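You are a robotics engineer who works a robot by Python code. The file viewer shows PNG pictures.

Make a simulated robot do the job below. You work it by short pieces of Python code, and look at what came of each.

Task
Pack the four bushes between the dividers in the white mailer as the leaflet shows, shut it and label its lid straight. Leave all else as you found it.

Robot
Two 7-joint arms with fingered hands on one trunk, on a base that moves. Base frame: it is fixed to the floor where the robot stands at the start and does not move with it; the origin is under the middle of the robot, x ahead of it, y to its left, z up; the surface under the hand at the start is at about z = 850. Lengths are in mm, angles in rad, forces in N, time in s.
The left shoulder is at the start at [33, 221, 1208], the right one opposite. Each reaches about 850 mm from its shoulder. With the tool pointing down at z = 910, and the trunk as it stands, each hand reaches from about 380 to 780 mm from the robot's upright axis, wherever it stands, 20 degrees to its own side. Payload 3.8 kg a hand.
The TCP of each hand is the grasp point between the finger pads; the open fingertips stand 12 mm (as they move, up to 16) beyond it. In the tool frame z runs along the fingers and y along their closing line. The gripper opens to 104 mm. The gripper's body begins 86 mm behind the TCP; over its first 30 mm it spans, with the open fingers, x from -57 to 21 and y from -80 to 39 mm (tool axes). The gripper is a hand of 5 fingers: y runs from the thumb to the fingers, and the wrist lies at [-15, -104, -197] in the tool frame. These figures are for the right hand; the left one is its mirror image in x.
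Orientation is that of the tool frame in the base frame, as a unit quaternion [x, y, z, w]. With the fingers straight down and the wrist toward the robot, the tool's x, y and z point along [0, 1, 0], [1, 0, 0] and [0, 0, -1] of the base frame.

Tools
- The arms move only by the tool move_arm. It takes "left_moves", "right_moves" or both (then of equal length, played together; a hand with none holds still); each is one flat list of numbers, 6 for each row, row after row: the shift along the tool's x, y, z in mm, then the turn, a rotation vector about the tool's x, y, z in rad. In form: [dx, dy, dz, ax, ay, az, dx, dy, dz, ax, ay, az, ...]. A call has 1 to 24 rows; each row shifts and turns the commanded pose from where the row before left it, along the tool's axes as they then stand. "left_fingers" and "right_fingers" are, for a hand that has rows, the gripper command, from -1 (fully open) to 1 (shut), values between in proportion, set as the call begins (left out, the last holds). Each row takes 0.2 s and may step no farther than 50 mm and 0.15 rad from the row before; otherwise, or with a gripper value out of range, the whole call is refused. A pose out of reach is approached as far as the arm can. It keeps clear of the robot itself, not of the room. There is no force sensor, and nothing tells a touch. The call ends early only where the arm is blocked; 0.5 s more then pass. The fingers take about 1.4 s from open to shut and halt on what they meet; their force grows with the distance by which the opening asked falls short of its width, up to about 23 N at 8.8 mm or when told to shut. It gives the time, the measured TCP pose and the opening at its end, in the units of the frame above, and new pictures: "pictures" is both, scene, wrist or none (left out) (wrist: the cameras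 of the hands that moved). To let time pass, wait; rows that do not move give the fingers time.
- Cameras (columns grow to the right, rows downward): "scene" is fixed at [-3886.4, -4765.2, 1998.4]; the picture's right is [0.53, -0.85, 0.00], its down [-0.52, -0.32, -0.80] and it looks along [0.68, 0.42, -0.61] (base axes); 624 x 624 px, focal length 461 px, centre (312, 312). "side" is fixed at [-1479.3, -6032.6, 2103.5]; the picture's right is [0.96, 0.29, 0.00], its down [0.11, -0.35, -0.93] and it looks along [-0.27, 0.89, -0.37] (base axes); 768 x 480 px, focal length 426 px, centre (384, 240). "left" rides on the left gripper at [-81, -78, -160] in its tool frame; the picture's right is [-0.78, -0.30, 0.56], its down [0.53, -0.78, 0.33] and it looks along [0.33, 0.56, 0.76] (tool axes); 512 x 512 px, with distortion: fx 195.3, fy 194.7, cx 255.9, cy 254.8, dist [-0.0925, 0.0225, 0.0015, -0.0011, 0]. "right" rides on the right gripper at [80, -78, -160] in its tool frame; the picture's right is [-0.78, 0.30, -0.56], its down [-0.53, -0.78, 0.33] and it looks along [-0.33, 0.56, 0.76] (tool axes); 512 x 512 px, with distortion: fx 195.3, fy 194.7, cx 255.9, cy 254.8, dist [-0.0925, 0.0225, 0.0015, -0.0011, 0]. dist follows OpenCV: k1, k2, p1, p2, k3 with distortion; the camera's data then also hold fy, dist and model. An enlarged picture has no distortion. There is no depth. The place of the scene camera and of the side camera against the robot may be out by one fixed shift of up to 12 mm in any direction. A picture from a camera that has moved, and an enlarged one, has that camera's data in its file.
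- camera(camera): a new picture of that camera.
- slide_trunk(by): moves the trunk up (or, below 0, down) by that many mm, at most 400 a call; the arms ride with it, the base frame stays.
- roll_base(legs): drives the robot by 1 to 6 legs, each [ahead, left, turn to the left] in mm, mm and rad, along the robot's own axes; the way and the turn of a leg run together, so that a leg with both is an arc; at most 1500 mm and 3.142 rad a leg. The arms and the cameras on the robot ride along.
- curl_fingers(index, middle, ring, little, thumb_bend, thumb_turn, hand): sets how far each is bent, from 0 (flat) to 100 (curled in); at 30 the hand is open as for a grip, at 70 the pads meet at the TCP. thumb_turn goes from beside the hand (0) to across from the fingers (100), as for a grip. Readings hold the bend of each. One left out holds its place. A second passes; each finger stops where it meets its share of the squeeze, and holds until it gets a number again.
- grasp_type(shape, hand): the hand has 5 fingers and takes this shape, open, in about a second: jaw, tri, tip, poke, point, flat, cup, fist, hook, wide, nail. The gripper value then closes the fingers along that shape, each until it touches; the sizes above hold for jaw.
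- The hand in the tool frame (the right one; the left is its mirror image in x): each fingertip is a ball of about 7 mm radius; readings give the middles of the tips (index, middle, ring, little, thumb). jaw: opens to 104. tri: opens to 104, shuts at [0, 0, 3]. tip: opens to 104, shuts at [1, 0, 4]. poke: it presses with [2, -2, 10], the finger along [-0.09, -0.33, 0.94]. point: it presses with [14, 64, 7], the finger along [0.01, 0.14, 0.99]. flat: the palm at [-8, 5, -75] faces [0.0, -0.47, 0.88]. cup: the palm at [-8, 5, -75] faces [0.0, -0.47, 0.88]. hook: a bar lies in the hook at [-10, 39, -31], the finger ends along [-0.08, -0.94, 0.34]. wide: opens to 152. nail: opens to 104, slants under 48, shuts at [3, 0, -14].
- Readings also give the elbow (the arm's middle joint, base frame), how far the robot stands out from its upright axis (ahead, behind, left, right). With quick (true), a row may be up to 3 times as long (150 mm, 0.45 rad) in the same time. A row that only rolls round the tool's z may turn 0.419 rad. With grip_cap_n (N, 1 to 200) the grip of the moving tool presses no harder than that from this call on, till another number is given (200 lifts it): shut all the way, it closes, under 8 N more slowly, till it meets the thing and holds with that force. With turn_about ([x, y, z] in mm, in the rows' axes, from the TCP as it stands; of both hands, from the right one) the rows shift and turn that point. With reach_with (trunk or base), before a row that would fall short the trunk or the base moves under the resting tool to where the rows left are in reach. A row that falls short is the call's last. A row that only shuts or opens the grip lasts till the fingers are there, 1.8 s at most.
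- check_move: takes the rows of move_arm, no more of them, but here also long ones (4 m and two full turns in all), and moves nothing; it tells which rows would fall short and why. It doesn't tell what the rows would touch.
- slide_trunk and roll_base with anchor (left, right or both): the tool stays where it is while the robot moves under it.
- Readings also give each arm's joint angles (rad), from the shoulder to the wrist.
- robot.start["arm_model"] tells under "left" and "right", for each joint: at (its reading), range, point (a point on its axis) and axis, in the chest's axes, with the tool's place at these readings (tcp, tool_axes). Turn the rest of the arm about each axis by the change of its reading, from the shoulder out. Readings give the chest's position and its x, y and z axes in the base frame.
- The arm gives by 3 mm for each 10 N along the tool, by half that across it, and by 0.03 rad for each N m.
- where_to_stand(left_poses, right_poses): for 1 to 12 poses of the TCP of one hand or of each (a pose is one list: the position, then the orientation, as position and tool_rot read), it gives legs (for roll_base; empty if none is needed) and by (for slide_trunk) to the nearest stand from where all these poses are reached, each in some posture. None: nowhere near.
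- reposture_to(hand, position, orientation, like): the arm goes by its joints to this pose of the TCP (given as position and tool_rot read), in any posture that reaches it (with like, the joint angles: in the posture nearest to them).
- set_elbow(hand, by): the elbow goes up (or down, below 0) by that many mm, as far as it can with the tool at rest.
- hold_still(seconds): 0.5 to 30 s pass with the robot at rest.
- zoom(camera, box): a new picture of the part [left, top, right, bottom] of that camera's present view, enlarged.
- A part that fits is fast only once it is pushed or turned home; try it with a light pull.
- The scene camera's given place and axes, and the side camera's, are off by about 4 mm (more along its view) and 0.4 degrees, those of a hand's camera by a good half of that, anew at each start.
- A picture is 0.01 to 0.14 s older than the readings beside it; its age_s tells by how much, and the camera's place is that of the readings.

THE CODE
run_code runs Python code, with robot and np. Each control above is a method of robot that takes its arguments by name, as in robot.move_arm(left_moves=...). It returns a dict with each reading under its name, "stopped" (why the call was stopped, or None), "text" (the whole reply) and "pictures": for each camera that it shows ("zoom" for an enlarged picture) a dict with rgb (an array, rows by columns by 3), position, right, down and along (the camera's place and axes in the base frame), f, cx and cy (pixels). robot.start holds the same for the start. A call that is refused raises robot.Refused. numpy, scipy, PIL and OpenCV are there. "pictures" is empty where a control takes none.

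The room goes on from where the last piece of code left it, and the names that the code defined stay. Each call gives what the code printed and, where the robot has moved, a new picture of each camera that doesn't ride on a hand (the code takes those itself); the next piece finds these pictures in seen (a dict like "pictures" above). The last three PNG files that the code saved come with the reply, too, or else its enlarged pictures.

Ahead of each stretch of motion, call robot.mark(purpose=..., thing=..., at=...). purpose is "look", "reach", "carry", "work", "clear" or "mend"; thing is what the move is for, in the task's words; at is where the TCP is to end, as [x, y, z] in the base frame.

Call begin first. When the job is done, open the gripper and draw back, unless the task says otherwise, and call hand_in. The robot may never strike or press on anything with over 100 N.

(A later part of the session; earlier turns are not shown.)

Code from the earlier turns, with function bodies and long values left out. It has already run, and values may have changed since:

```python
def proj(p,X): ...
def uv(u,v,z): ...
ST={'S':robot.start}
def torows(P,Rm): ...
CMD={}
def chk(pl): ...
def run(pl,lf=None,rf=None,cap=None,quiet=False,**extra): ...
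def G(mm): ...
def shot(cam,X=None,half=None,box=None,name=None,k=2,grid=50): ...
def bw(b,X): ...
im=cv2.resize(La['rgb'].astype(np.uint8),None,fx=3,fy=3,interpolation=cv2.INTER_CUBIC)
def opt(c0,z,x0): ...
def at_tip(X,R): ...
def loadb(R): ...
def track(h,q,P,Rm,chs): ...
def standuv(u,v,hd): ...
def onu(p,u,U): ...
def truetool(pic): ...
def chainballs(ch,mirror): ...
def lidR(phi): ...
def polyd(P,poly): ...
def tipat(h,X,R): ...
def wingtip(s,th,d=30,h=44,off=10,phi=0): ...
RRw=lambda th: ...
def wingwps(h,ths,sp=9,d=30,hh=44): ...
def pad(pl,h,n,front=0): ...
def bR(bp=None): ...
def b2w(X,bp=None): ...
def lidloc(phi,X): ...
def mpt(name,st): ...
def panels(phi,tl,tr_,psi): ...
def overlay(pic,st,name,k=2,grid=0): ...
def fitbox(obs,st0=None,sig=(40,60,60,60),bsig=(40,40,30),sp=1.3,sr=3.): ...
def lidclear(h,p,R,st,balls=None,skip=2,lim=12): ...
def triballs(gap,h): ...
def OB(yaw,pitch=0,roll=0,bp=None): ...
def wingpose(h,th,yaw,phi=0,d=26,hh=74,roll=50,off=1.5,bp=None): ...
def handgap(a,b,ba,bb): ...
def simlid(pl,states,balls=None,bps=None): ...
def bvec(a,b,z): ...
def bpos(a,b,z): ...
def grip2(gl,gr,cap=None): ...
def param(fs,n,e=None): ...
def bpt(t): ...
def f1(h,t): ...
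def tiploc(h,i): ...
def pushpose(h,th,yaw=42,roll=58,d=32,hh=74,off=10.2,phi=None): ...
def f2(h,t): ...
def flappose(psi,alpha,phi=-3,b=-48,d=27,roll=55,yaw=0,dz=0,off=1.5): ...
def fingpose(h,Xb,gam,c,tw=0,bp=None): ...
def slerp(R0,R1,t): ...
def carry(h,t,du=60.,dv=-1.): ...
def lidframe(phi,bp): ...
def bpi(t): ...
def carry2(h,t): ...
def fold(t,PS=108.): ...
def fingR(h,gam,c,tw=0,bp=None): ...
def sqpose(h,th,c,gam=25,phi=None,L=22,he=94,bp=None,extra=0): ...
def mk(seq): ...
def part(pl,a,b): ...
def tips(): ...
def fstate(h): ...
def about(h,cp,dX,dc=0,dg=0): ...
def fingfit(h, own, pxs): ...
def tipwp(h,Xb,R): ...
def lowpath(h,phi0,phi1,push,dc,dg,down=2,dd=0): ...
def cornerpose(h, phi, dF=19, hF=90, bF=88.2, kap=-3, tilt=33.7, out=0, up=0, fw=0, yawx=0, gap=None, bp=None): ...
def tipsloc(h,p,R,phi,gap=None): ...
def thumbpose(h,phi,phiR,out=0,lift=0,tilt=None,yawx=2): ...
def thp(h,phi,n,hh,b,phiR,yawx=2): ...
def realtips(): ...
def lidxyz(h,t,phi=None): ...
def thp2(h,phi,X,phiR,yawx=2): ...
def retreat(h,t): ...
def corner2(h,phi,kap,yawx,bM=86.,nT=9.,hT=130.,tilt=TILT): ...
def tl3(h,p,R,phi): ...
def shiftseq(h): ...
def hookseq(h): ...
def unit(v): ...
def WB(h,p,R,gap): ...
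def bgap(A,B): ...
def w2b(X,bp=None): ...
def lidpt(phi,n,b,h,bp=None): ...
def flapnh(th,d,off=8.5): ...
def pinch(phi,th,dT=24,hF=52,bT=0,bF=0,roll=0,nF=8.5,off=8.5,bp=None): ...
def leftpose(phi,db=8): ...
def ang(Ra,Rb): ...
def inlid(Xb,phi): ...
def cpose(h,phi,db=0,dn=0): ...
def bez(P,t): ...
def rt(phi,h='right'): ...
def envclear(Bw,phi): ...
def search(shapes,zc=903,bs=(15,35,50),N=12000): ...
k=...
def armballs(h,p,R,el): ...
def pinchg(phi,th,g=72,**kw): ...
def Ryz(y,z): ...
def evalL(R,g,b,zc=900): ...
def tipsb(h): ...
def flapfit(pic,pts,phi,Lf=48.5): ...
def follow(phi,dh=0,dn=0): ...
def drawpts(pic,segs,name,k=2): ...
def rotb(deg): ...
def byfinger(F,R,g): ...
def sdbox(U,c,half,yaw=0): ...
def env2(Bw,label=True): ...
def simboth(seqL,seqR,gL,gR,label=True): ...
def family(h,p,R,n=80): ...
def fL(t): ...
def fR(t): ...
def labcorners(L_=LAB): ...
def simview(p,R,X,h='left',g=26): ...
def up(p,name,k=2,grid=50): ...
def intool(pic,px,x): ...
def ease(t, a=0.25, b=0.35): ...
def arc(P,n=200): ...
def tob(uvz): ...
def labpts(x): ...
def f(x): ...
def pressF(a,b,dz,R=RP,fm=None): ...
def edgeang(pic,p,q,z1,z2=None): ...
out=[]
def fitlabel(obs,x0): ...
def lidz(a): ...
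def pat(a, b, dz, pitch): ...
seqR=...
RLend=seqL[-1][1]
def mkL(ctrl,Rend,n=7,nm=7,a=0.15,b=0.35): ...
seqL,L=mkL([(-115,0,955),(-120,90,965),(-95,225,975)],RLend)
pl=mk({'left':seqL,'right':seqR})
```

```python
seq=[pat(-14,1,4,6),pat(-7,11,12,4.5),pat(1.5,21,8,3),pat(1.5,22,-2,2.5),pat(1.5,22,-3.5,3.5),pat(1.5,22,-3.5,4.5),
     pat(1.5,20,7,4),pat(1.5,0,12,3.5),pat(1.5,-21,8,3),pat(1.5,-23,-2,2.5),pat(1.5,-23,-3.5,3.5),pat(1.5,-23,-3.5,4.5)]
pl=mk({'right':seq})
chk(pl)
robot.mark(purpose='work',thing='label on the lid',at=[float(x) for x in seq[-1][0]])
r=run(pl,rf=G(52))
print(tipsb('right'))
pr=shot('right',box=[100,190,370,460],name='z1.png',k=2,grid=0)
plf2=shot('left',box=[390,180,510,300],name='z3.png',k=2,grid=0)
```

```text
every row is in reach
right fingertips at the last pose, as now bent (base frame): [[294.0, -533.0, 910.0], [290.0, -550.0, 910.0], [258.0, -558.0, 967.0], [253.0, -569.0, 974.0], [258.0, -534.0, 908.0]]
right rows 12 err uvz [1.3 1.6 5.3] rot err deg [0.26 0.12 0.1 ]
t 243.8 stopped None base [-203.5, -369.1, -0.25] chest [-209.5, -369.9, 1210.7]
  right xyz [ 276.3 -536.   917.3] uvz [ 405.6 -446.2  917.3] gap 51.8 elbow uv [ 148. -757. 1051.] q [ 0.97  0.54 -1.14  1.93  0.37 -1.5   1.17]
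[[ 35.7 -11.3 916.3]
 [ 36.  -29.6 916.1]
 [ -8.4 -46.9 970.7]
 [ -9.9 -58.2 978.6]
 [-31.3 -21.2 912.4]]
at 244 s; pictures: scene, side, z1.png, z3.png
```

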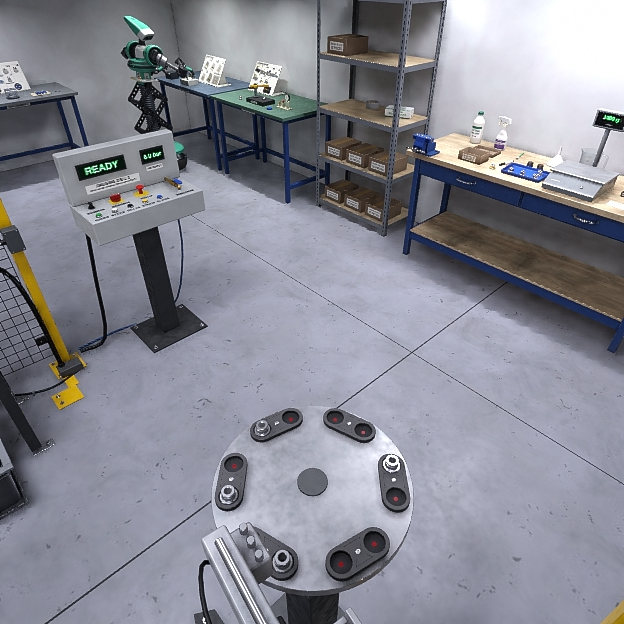

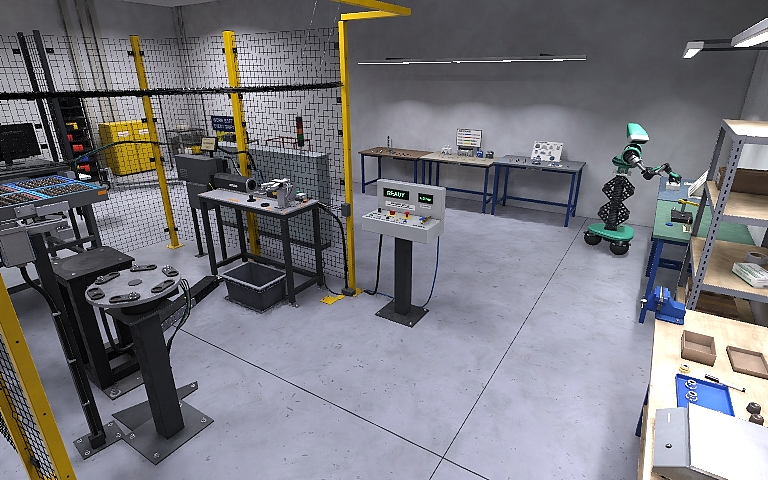

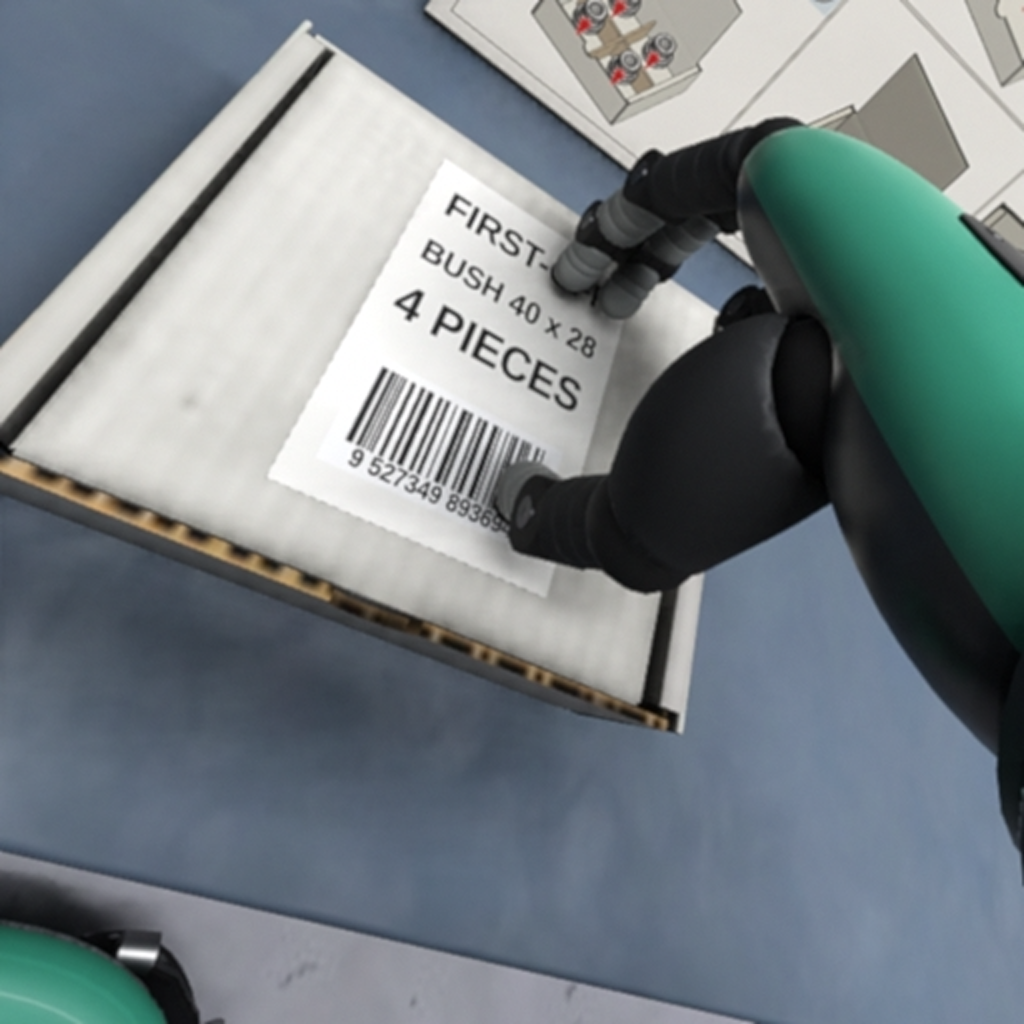

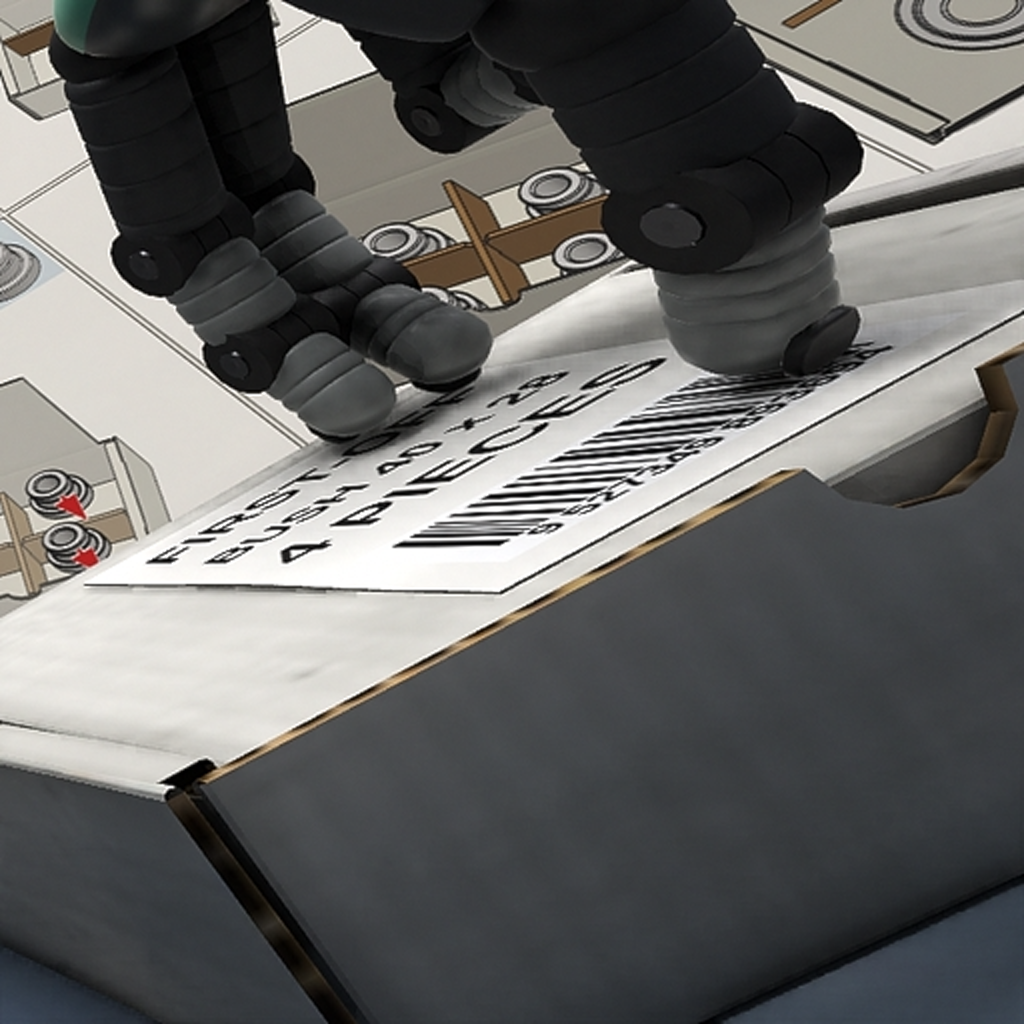

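```python
pR0,RR0=CMD['right']; pL0,RL0=CMD['left']
cv,L=arc([pR0,pR0+np.array([0,0,60.]),bpos(-20,-70,1040)]); print(L)
n=6
seqR=[(cv(ease(i/n,0.3,0.35)),slerp(RR0,OB(0,8,0),ease(i/n,0.3,0.35))) for i in range(1,n+1)]
seqL=[(pL0+bvec(0,25,55)*ease(i/n,0.3,0.35),RL0) for i in range(1,n+1)]
simboth(seqL,seqR,lambda i:min(60+14*i,104),lambda i:min(52+14*i,104),label=False)
pl=mk({'left':seqL,'right':seqR}); chk(pl)
```

```text
140.41007694733264
1 [ 309. -198.  979.] 4 0.0 {} | R 10 0.2 {'box': (2, 15)} hands 132 e 0.0 0.0 [ 0.7  1.5 -1.5  2.4 -1.2 -1.2  2.2]
2 [ 309. -193.  990.] 12 0.0 {} | R 28 0.7 {'box': (29, 15)} hands 143 e 0.0 0.0 [ 0.7  1.5 -1.5  2.5 -1.2 -1.1  2.2]
3 [ 309. -186. 1004.] 15 0.0 {} | R 35 0.9 {} hands 162 e 0.0 0.0 [ 0.7  1.6 -1.5  2.5 -1.2 -1.1  2.2]
4 [ 309. -180. 1017.] 15 0.0 {} | R 35 0.9 {} hands 185 e 2.6 0.0 [ 0.6  1.6 -1.3  2.5 -1.2 -1.1  2.2]
5 [ 309. -176. 1027.] 11 0.0 {} | R 25 0.6 {} hands 204 e 7.1 0.0 [ 0.5  1.6 -1.2  2.5 -1.2 -1.1  2.3]
6 [ 309. -174. 1030.] 4 0.0 {} | R 8 0.2 {} hands 211 e 8.5 0.0 [ 0.4  1.7 -1.2  2.5 -1.2 -1.1  2.3]
left hand would fall short: row 5 (row 5: joint 4 at its end (1 is at the shoulder); short by 9.0 mm and 0.0 rad; the last pose is in reach with the trunk moved by 50.0 mm; with reach_with the robot looks for a place from which the rows are in reach)
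left fingertips at the last pose, as now bent (base frame): [[268.0, -265.0, 1059.0], [276.0, -249.0, 1059.0], [214.0, -205.0, 1051.0], [214.0, -191.0, 1053.0], [237.0, -242.0, 994.0]]
right fingertips at the last pose, as now bent (base frame): [[277.0, -577.0, 1041.0], [272.0, -594.0, 1041.0], [222.0, -597.0, 1094.0], [217.0, -607.0, 1101.0], [2
at 244 s; pictures: scene, side
```

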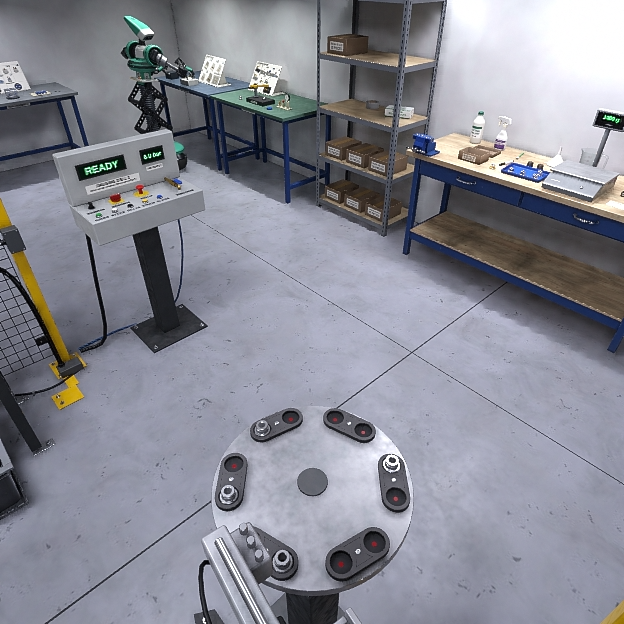

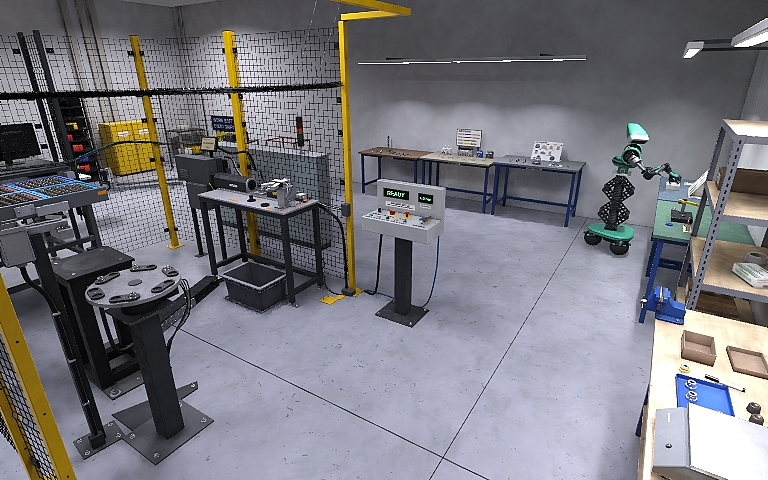

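```python
seqL=[(pL0+bvec(15,30,15)*ease(i/n,0.3,0.35),RL0) for i in range(1,n+1)]
simboth(seqL,seqR,lambda i:min(60+14*i,104),lambda i:min(52+14*i,104),label=False)
pl=mk({'left':seqL,'right':seqR})
kw={h+'_moves':[float(x) for r_ in torows(*pr_) for x in r_] for h,pr_ in pl.items()}
t=robot.check_move(**kw)['text']; print(t[:200])
if t.startswith('every row is in reach'):
    robot.mark(purpose='clear',thing='labelled mailer',at=[float(x) for x in seqR[-1][0]])
    r=run(pl,lf=-1,rf=-1)
    pr=shot('right',X=bpos(0,0,900),half=75,name='z1.png',k=2,grid=0)
    plf2=shot('left',X=bpos(0,0,895),half=55,name='z2.png',k=2,grid=0)
    ps=shot('side',X=uv(400,-425,900),half=2.5,name='z3.png',k=1,grid=0)
```

```text
1 [ 310. -197.  976.] 3 0.0 {} | R 10 0.2 {'box': (2, 15)} hands 133 e 0.0 0.0 [ 0.7  1.5 -1.5  2.4 -1.2 -1.2  2.2]
2 [ 313. -191.  979.] 7 0.0 {} | R 28 0.7 {'box': (29, 15)} hands 147 e 0.0 0.0 [ 0.7  1.5 -1.5  2.4 -1.2 -1.1  2.2]
3 [ 317. -184.  983.] 9 0.0 {} | R 35 0.9 {} hands 171 e 0.0 0.0 [ 0.7  1.5 -1.5  2.4 -1.2 -1.1  2.2]
4 [ 321. -176.  986.] 9 0.0 {} | R 35 0.9 {} hands 201 e 0.0 0.0 [ 0.7  1.5 -1.5  2.4 -1.2 -1.1  2.2]
5 [ 324. -171.  989.] 6 0.0 {} | R 25 0.6 {} hands 225 e 0.0 0.0 [ 0.7  1.5 -1.5  2.4 -1.2 -1.1  2.3]
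6 [ 324. -169.  990.] 2 0.0 {} | R 8 0.2 {} hands 233 e 0.0 0.0 [ 0.7  1.6 -1.5  2.4 -1.2 -1.1  2.3]
every row is in reach
left fingertips at the last pose, as now bent (base frame): [[284.0, -264.0, 1019.0], [291.0, -248.0, 1019.0], [230.0, -204.0, 1011.0], [229.0, -190.0, 1013.0], [253.0, -241.0, 9
left rows 6 err uvz [-2.8  0.3 -0.6] rot err deg [-0.21 -0.02  0.  ]
right rows 6 err uvz [-0.2  0.4  2.3] rot err deg [-0.35  0.18  0.11]
t 246.2 stopped None base [-203.5, -369.1, -0.25] chest [-209.5, -370.7, 1210.1]
  left xyz [ 266.9 -246.6  989.4] uvz [ 321.6 -169.1  989.4] gap 97.8 elbow uv [ -50.  101. 1181.] q [ 0.69  1.56 -1.49  2.4  -1.23 -1.09  2.28]
  right xyz [ 241.6 -576.5 1042.3] uvz [ 382.6 -494.3 1042.3] gap 100.9 elbow uv [ 151. -794. 1093.] q [ 1.09  0.67 -0.95  2.18  0.56 -1.72  1.09]
at 248 s; pictures: scene, side, z1.png, z2.png, z3.png
```

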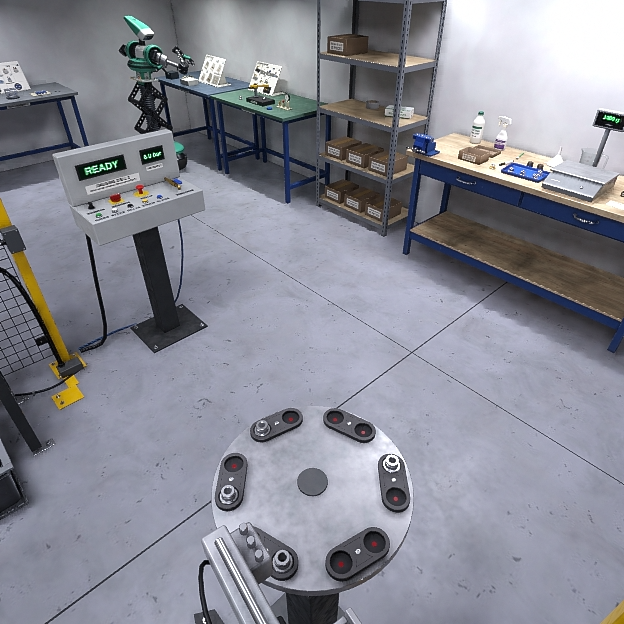

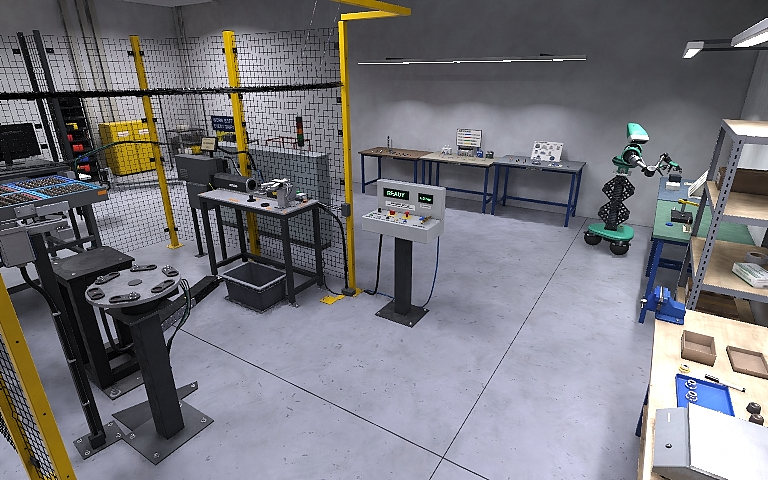

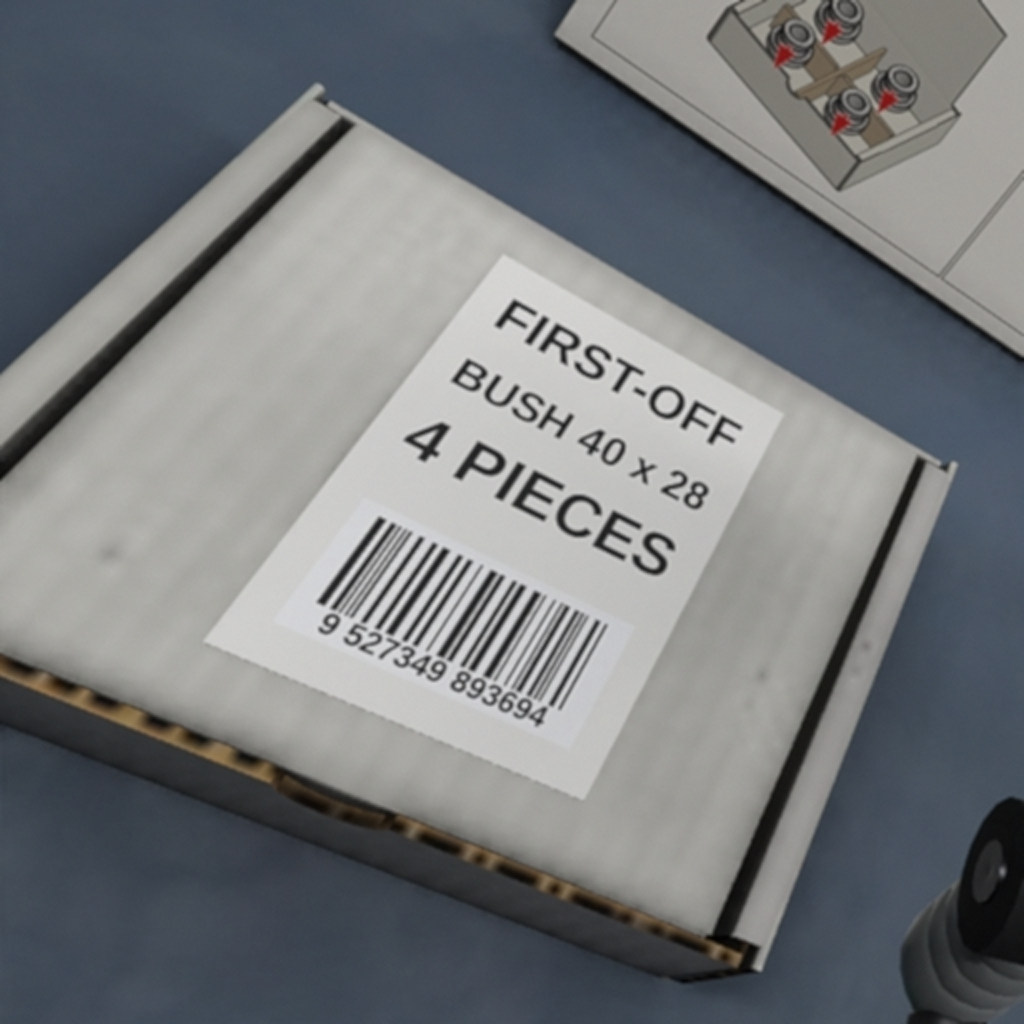

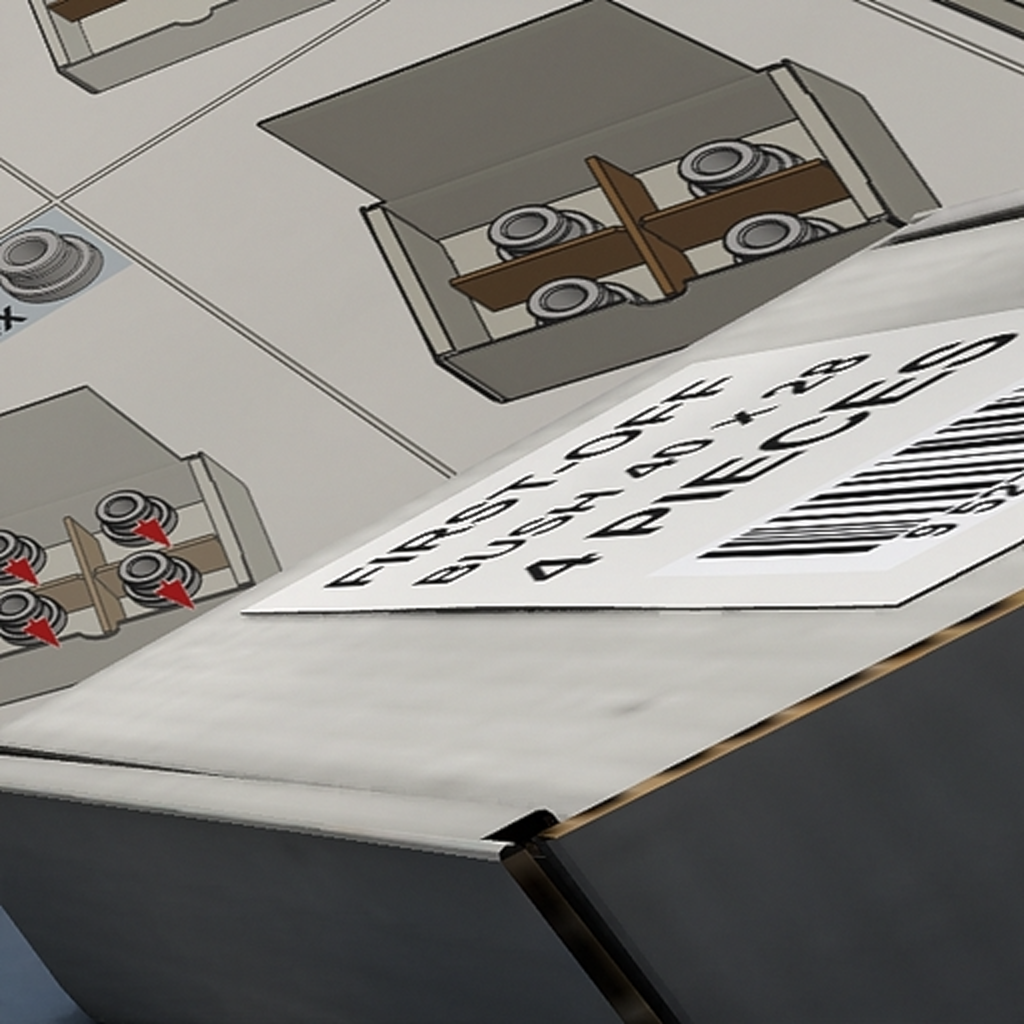

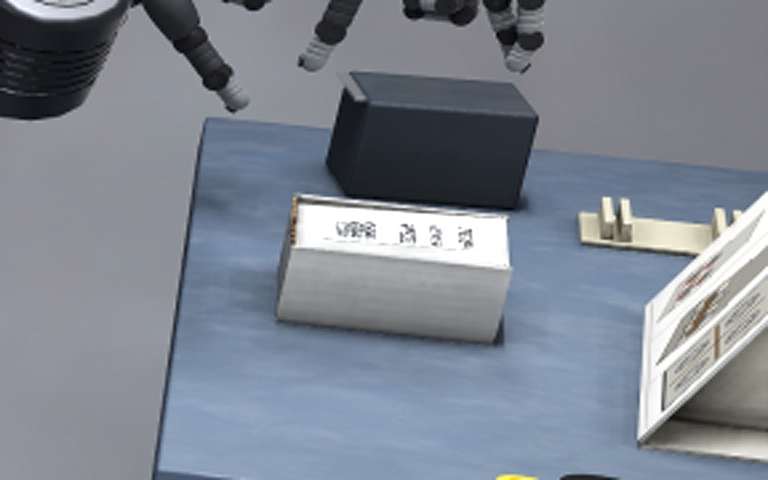

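```python
pr=shot('right',X=bpos(-5,0,900),half=95,name='z1.png',k=2,grid=0)
pe=shot('left',X=bpos(5,38,905),half=22,name='z2.png',k=2,grid=0)
# rectified view of the lid
import cv2
from PIL import Image
A,Bb=np.meshgrid(np.arange(80,-80,-0.2),np.arange(100,-100,-0.2),indexing='ij')
Z=907.4-(62.7-A)*0.045
P=np.stack([A,Bb,Z],-1).reshape(-1,3)
o=bpos(0,0,0); M=np.c_[bvec(1,0,0),bvec(0,1,0),bvec(0,0,1)]
U=proj(pr,P@M.T+o).reshape(A.shape+(2,)).astype(np.float32)
rect=cv2.remap(np.asarray(pr['rgb']),U[...,0],U[...,1],cv2.INTER_CUBIC)
Image.fromarray(rect).save('z3.png')
```

```text
at 251 s; pictures: z1.png, z2.png, z3.png
```

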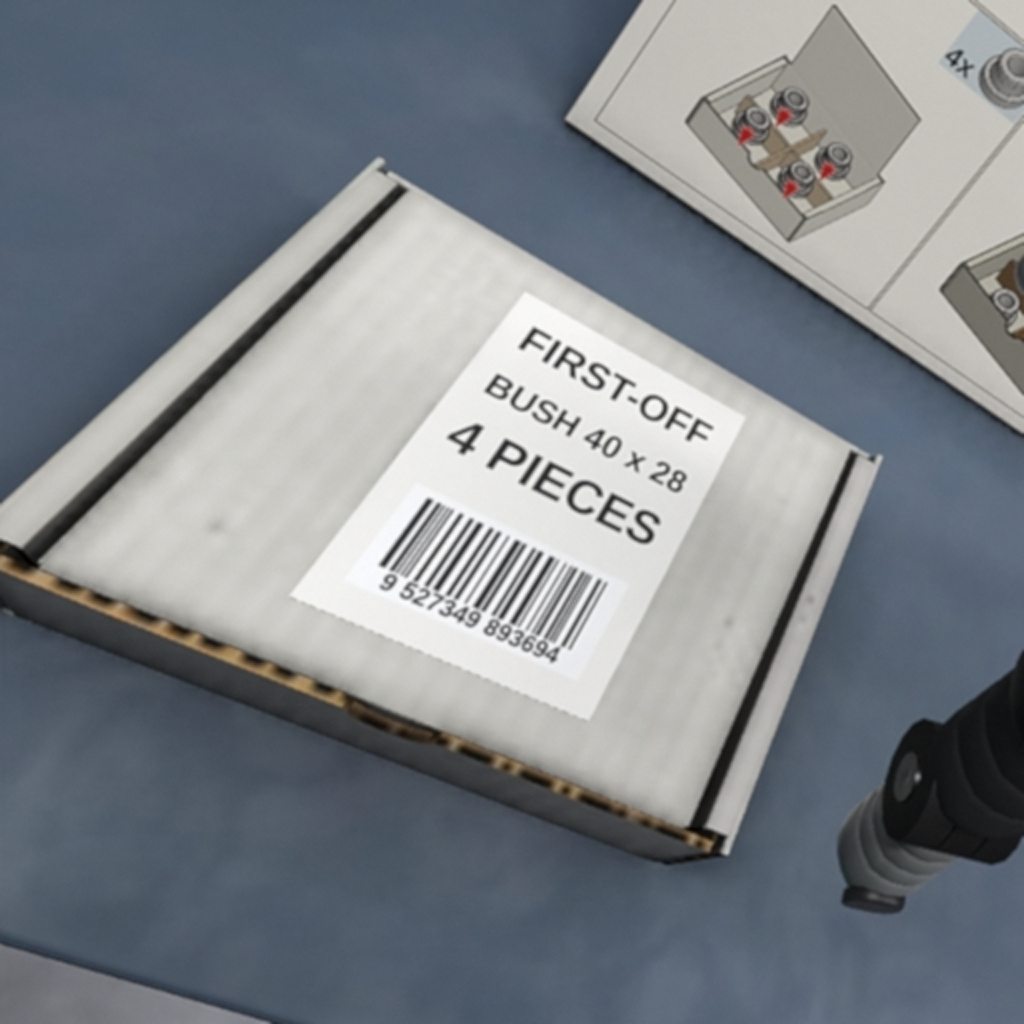

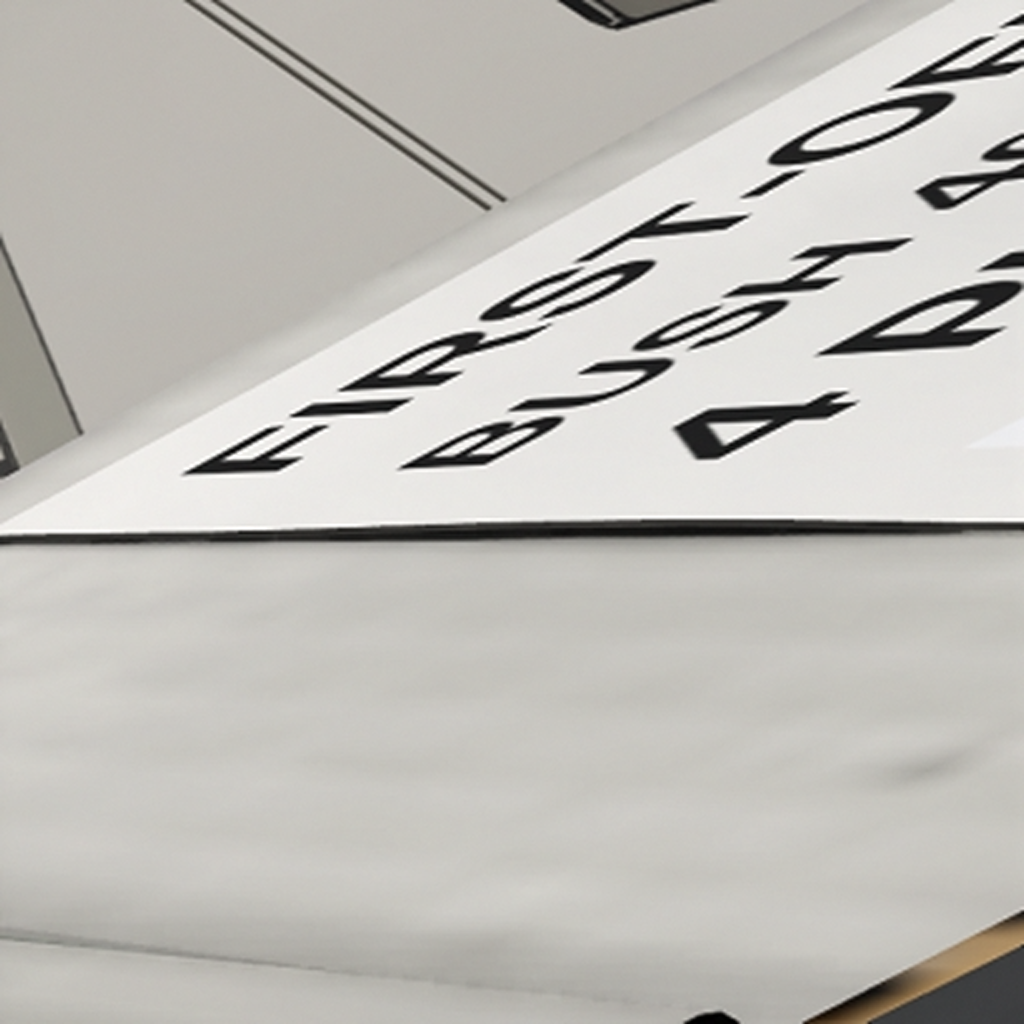

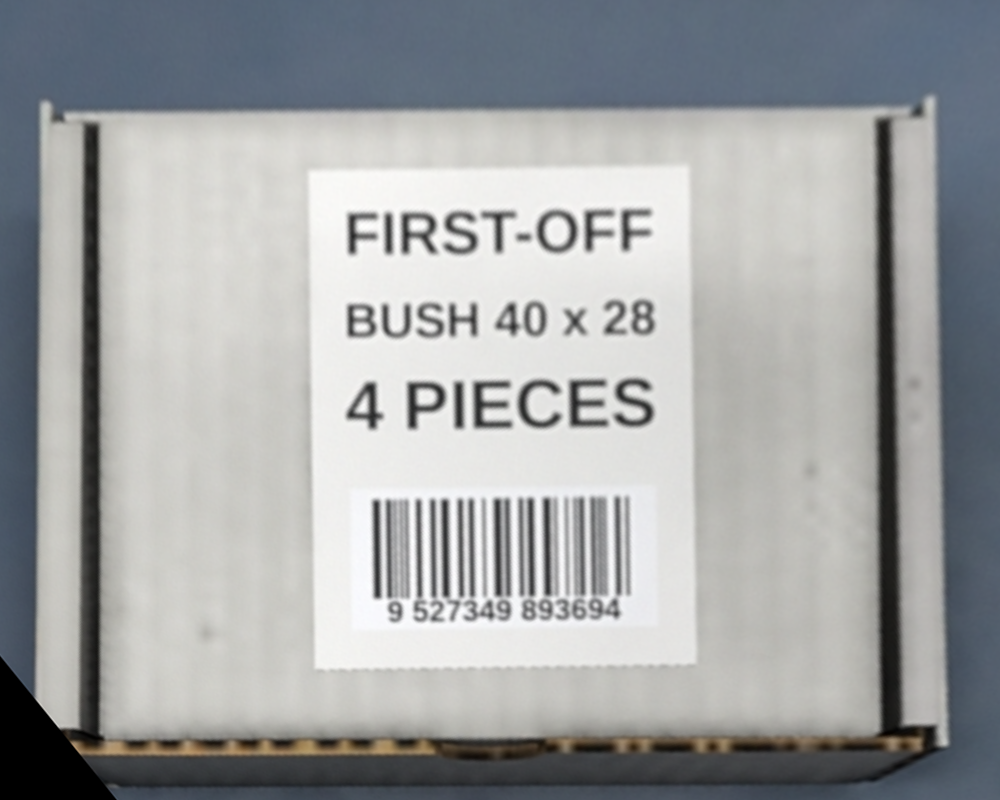

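```python
pe=shot('left',X=bpos(-3,38,904),half=36,name='z1.png',k=2,grid=0)
pe2=shot('left',X=bpos(-53,0,902),half=30,name='z2.png',k=2,grid=0)
ps=shot('side',X=bpos(0,0,905),half=1.0,name='z3.png',k=2,grid=0)
print(pe['f'],np.linalg.norm(pe['position']-bpos(-3,38,904)), w2b(pe['position']))
```

```text
1148.4 325.14630530617825 [-268.18646304  199.50544782 1000.5       ]
at 255 s; pictures: z1.png, z2.png, z3.png
```

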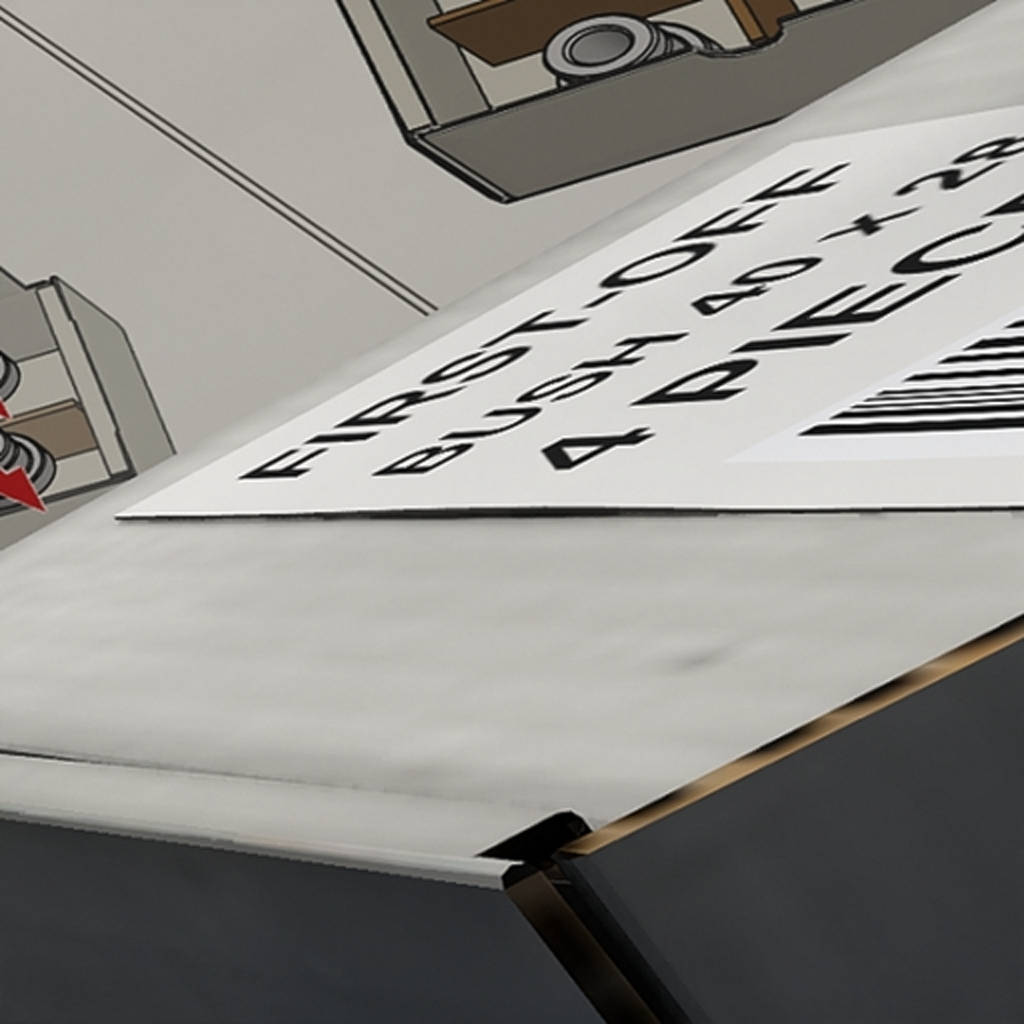

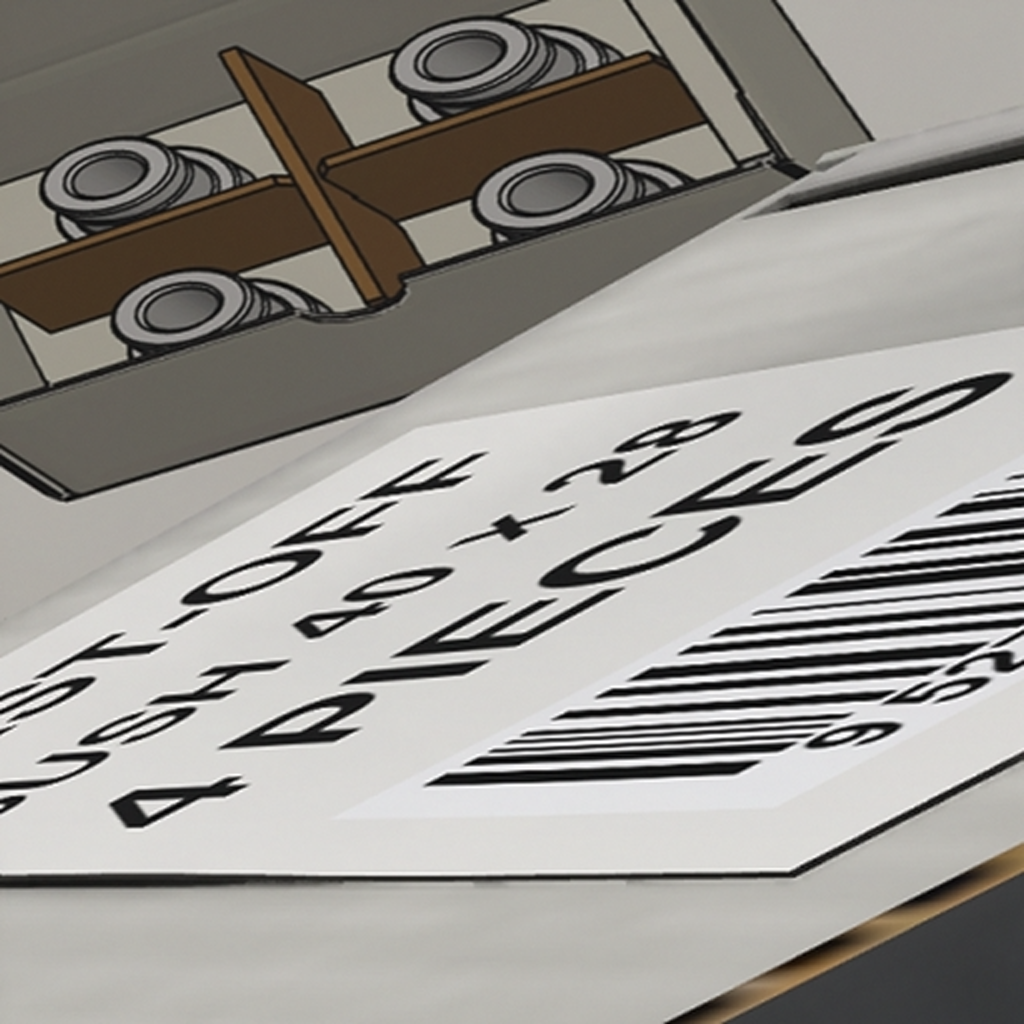

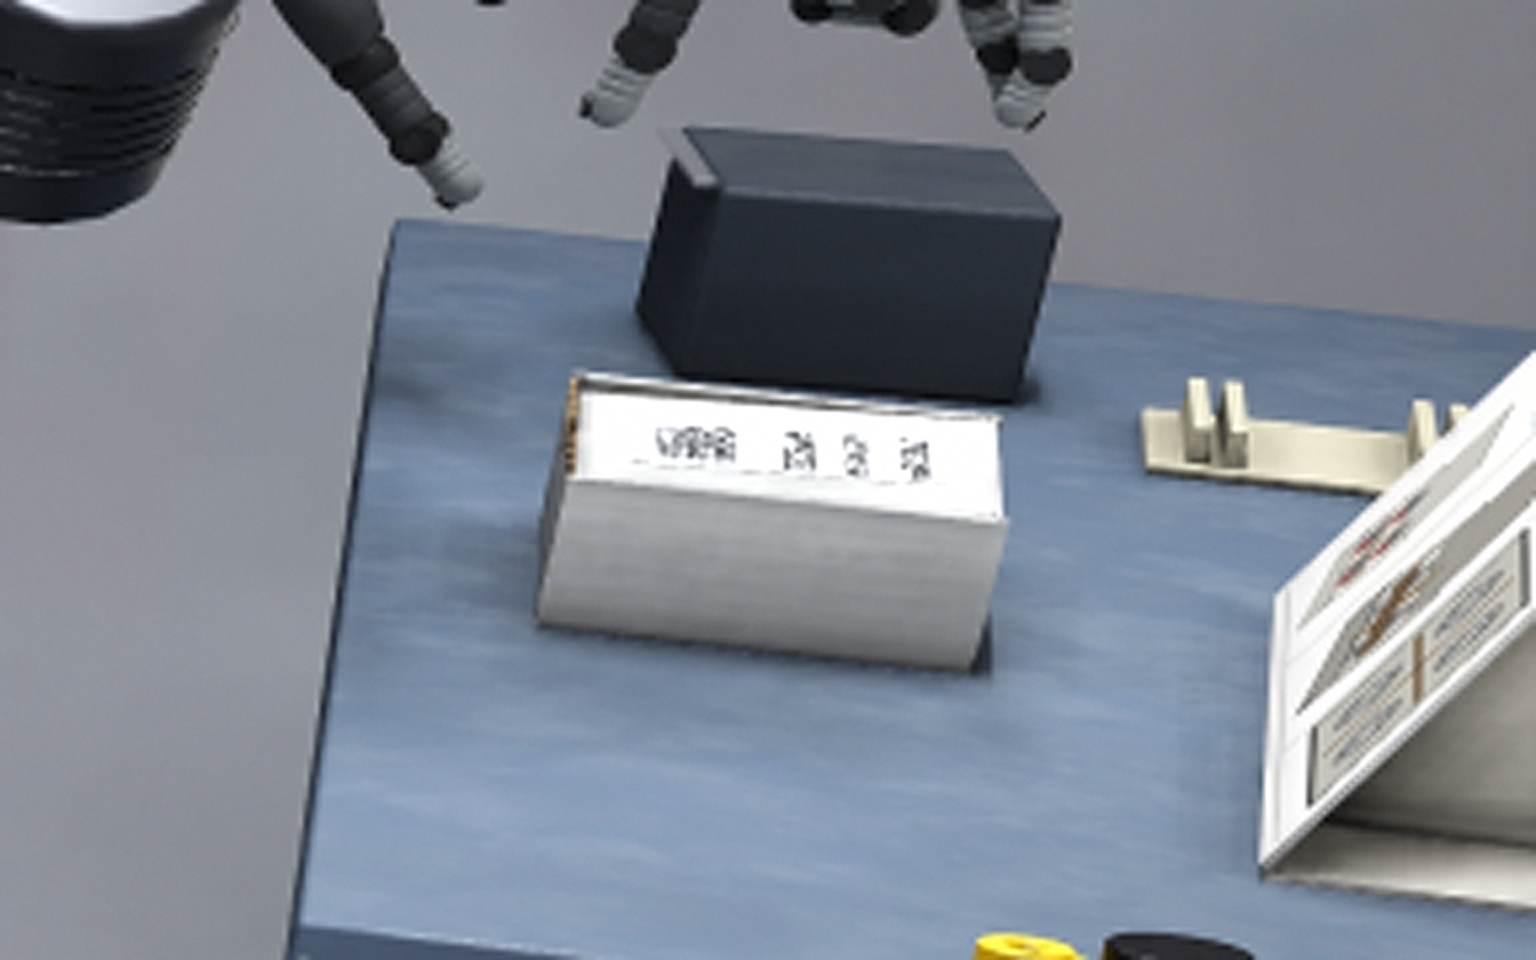

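```python
import matplotlib
matplotlib.use('Agg')
import matplotlib.pyplot as plt
pe=shot('left',X=bpos(-3,38,904),half=48)
im=np.asarray(pe['rgb']).astype(float).mean(2); print(im.shape)
up(pe,'z1.png',2,0)
# trace the dark edge line
aa=np.arange(48,-54,-1.0); out=[]
for a in aa:
    u=proj(pe,bpos(a,38,lidz(a)))[0]; x=int(round(u[0])); y=int(round(u[1]))
    if not(0<=x<im.shape[1]): continue
    col=im[y-14:y+15,x]; i=col.argmin()
    hi=col[max(i-6,0)]; lo=col[min(i+6,len(col)-1)]
    w=np.clip((min(hi,lo)-col[max(i-4,0):i+5])/(min(hi,lo)-25),0,1)
    out.append((a,x,y-14+max(i-4,0)+(w*np.arange(len(w))).sum()/max(w.sum(),1e-6)-w.sum()/2,w.sum()))
out=np.array(out); mmpx=325/pe['f']
k=np.polyfit(out[[2,3,4,-8,-7,-6],1],out[[2,3,4,-8,-7,-6],2],1)
fig,ax=plt.subplots(2,1,figsize=(10,6)); ax[0].plot(out[:,0],-(out[:,2]-np.polyval(k,out[:,1]))*mmpx); ax[0].set_ylabel('top edge mm'); ax[1].plot(out[:,0],out[:,3]*mmpx); ax[1].set_ylabel('dark width mm'); ax[0].grid(); ax[1].grid(); fig.savefig('z2.png')
```

```text
Traceback (most recent call last):
  File "code241", line 2, in <module>
    import matplotlib
ModuleNotFoundError: No module named 'matplotlib'
at 255 s; pictures: none, as the robot has not moved
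```

```python
pe=shot('left',X=bpos(-3,38,904),half=48)
im=np.asarray(pe['rgb']).astype(float).mean(2); print(im.shape)
up(pe,'z1.png',2,0)
aa=np.arange(48,-54,-3.0); out=[]
for a in aa:
    u=proj(pe,bpos(a,38,lidz(a)))[0]; x=int(round(u[0])); y=int(round(u[1]))
    if not(1<=x<im.shape[1]-1): continue
    col=im[y-14:y+15,x-1:x+2].mean(1); i=col.argmin()
    hi=col[max(i-6,0)]; lo=col[min(i+6,len(col)-1)]
    w=np.clip((min(hi,lo)-col[max(i-4,0):i+5])/(min(hi,lo)-25),0,1)
    out.append((a,x,y-14+max(i-4,0)+(w*np.arange(len(w))).sum()/max(w.sum(),1e-6)-w.sum()/2,w.sum()))
out=np.array(out); mmpx=325/pe['f']
k=np.polyfit(out[[1,2,-4,-3],1],out[[1,2,-4,-3],2],1)
print(np.c_[out[:,:2],-(out[:,2]-np.polyval(k,out[:,1]))*mmpx,out[:,3]*mmpx].round(2))
```

```text
(512, 512)
[[ 48.   108.     0.07   0.48]
 [ 45.   115.    -0.04   0.67]
 [ 42.   122.     0.04   0.77]
 [ 39.   130.     0.01   0.79]
 [ 36.   138.    -0.01   0.77]
 [ 33.   145.     0.05   0.95]
 [ 30.   154.     0.06   0.81]
 [ 27.   162.     5.91   0.34]
 [ 24.   170.     6.08   0.  ]
 [ 21.   179.     0.03   0.72]
 [ 18.   188.     0.27   1.07]
 [ 15.   197.     0.34   1.11]
 [ 12.   207.     5.9    0.  ]
 [  9.   216.     0.58   1.44]
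 [  6.   226.     0.56   1.31]
 [  3.   236.     0.6    1.51]
 [  0.   247.     0.66   1.55]
 [ -3.   257.     0.71   1.47]
 [ -6.   268.     0.67   1.36]
 [ -9.   280.     0.6    1.35]
 [-12.   291.     0.55   1.29]
 [-15.   303.     0.49   1.3 ]
 [-18.   315.     0.28   1.14]
 [-21.   328.     0.13   0.86]
 [-24.   341.     0.01   0.82]
 [-27.   355.    -0.04   0.71]
 [-30.   368.    -0.06   0.66]
 [-33.   383.    -0.09   0.62]
 [-36.   397.    -0.08   0.62]
 [-39.   413.    -0.06   0.76]
 [-42.   428.     0.01   0.57]
 [-45.   445.    -0.01   0.63]
 [-48.   461.    -0.03   0.59]
 [-51.   479.     0.22   0.77]]
at 258 s; pictures: z1.png
```

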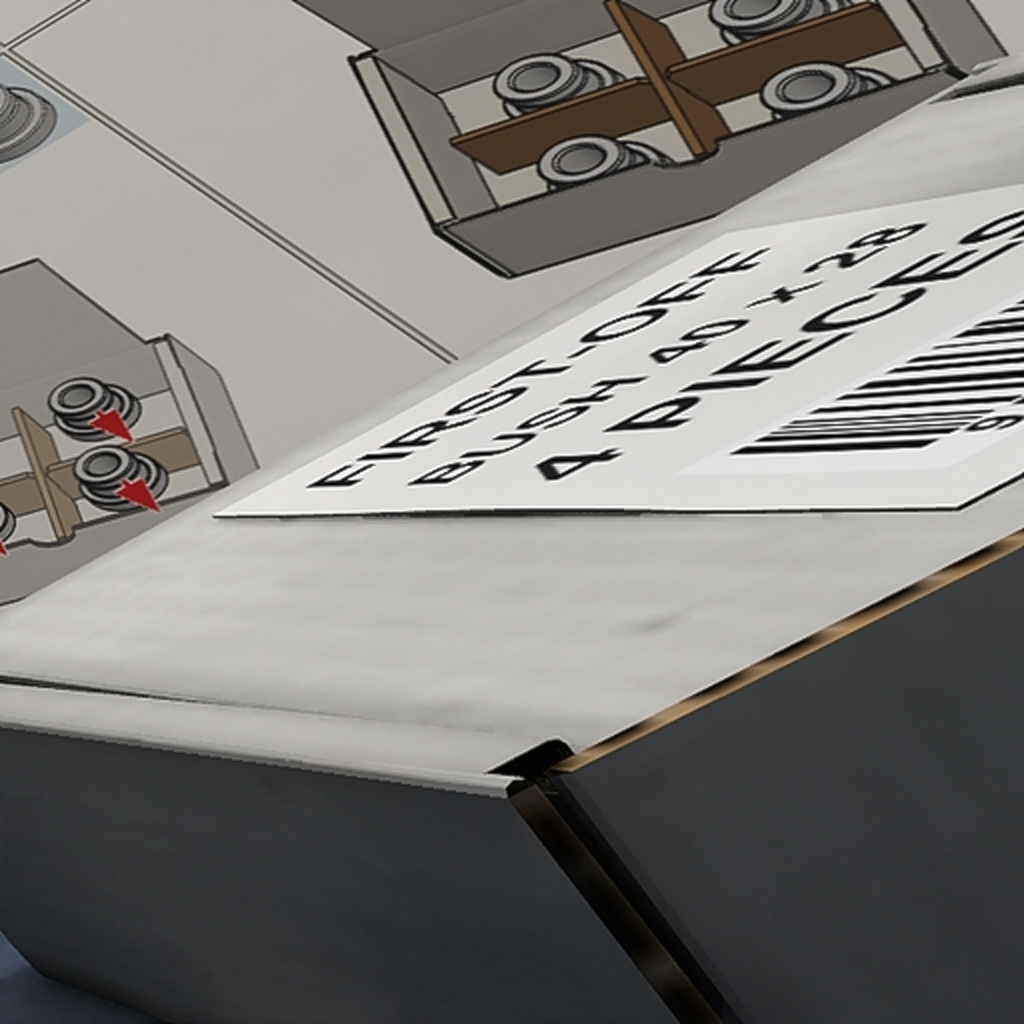

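```python
pl1=shot('left',X=bpos(-2,0,904),half=52)
pr1=shot('right',X=bpos(-2,0,904),half=55)
A,Bb=np.meshgrid(np.arange(55,-60,-0.125),np.arange(45,-45,-0.125),indexing='ij')
Z=907.4-(62.7-A)*0.045
P=np.stack([A,Bb,Z],-1).reshape(-1,3)@M.T+o
def rectf(p):
    U=proj(p,P).reshape(A.shape+(2,)).astype(np.float32); return cv2.remap(np.asarray(p['rgb']),U[...,0],U[...,1],cv2.INTER_CUBIC)
rl,rr=rectf(pl1),rectf(pr1)
Image.fromarray(np.hstack([rl,rr])).save('z1.png')
g=cv2.GaussianBlur(rr.astype(np.float32).mean(2),(0,0),3); m=np.median(g[100:800,100:600])
g2=cv2.GaussianBlur(rl.astype(np.float32).mean(2),(0,0),3); m2=np.median(g2[100:800,100:600])
Image.fromarray(np.clip(np.hstack([(g2-m2)*8+128,(g-m)*8+128]),0,255).astype(np.uint8)).save('z2.png')
```

```text
at 260 s; pictures: z1.png, z2.png
```

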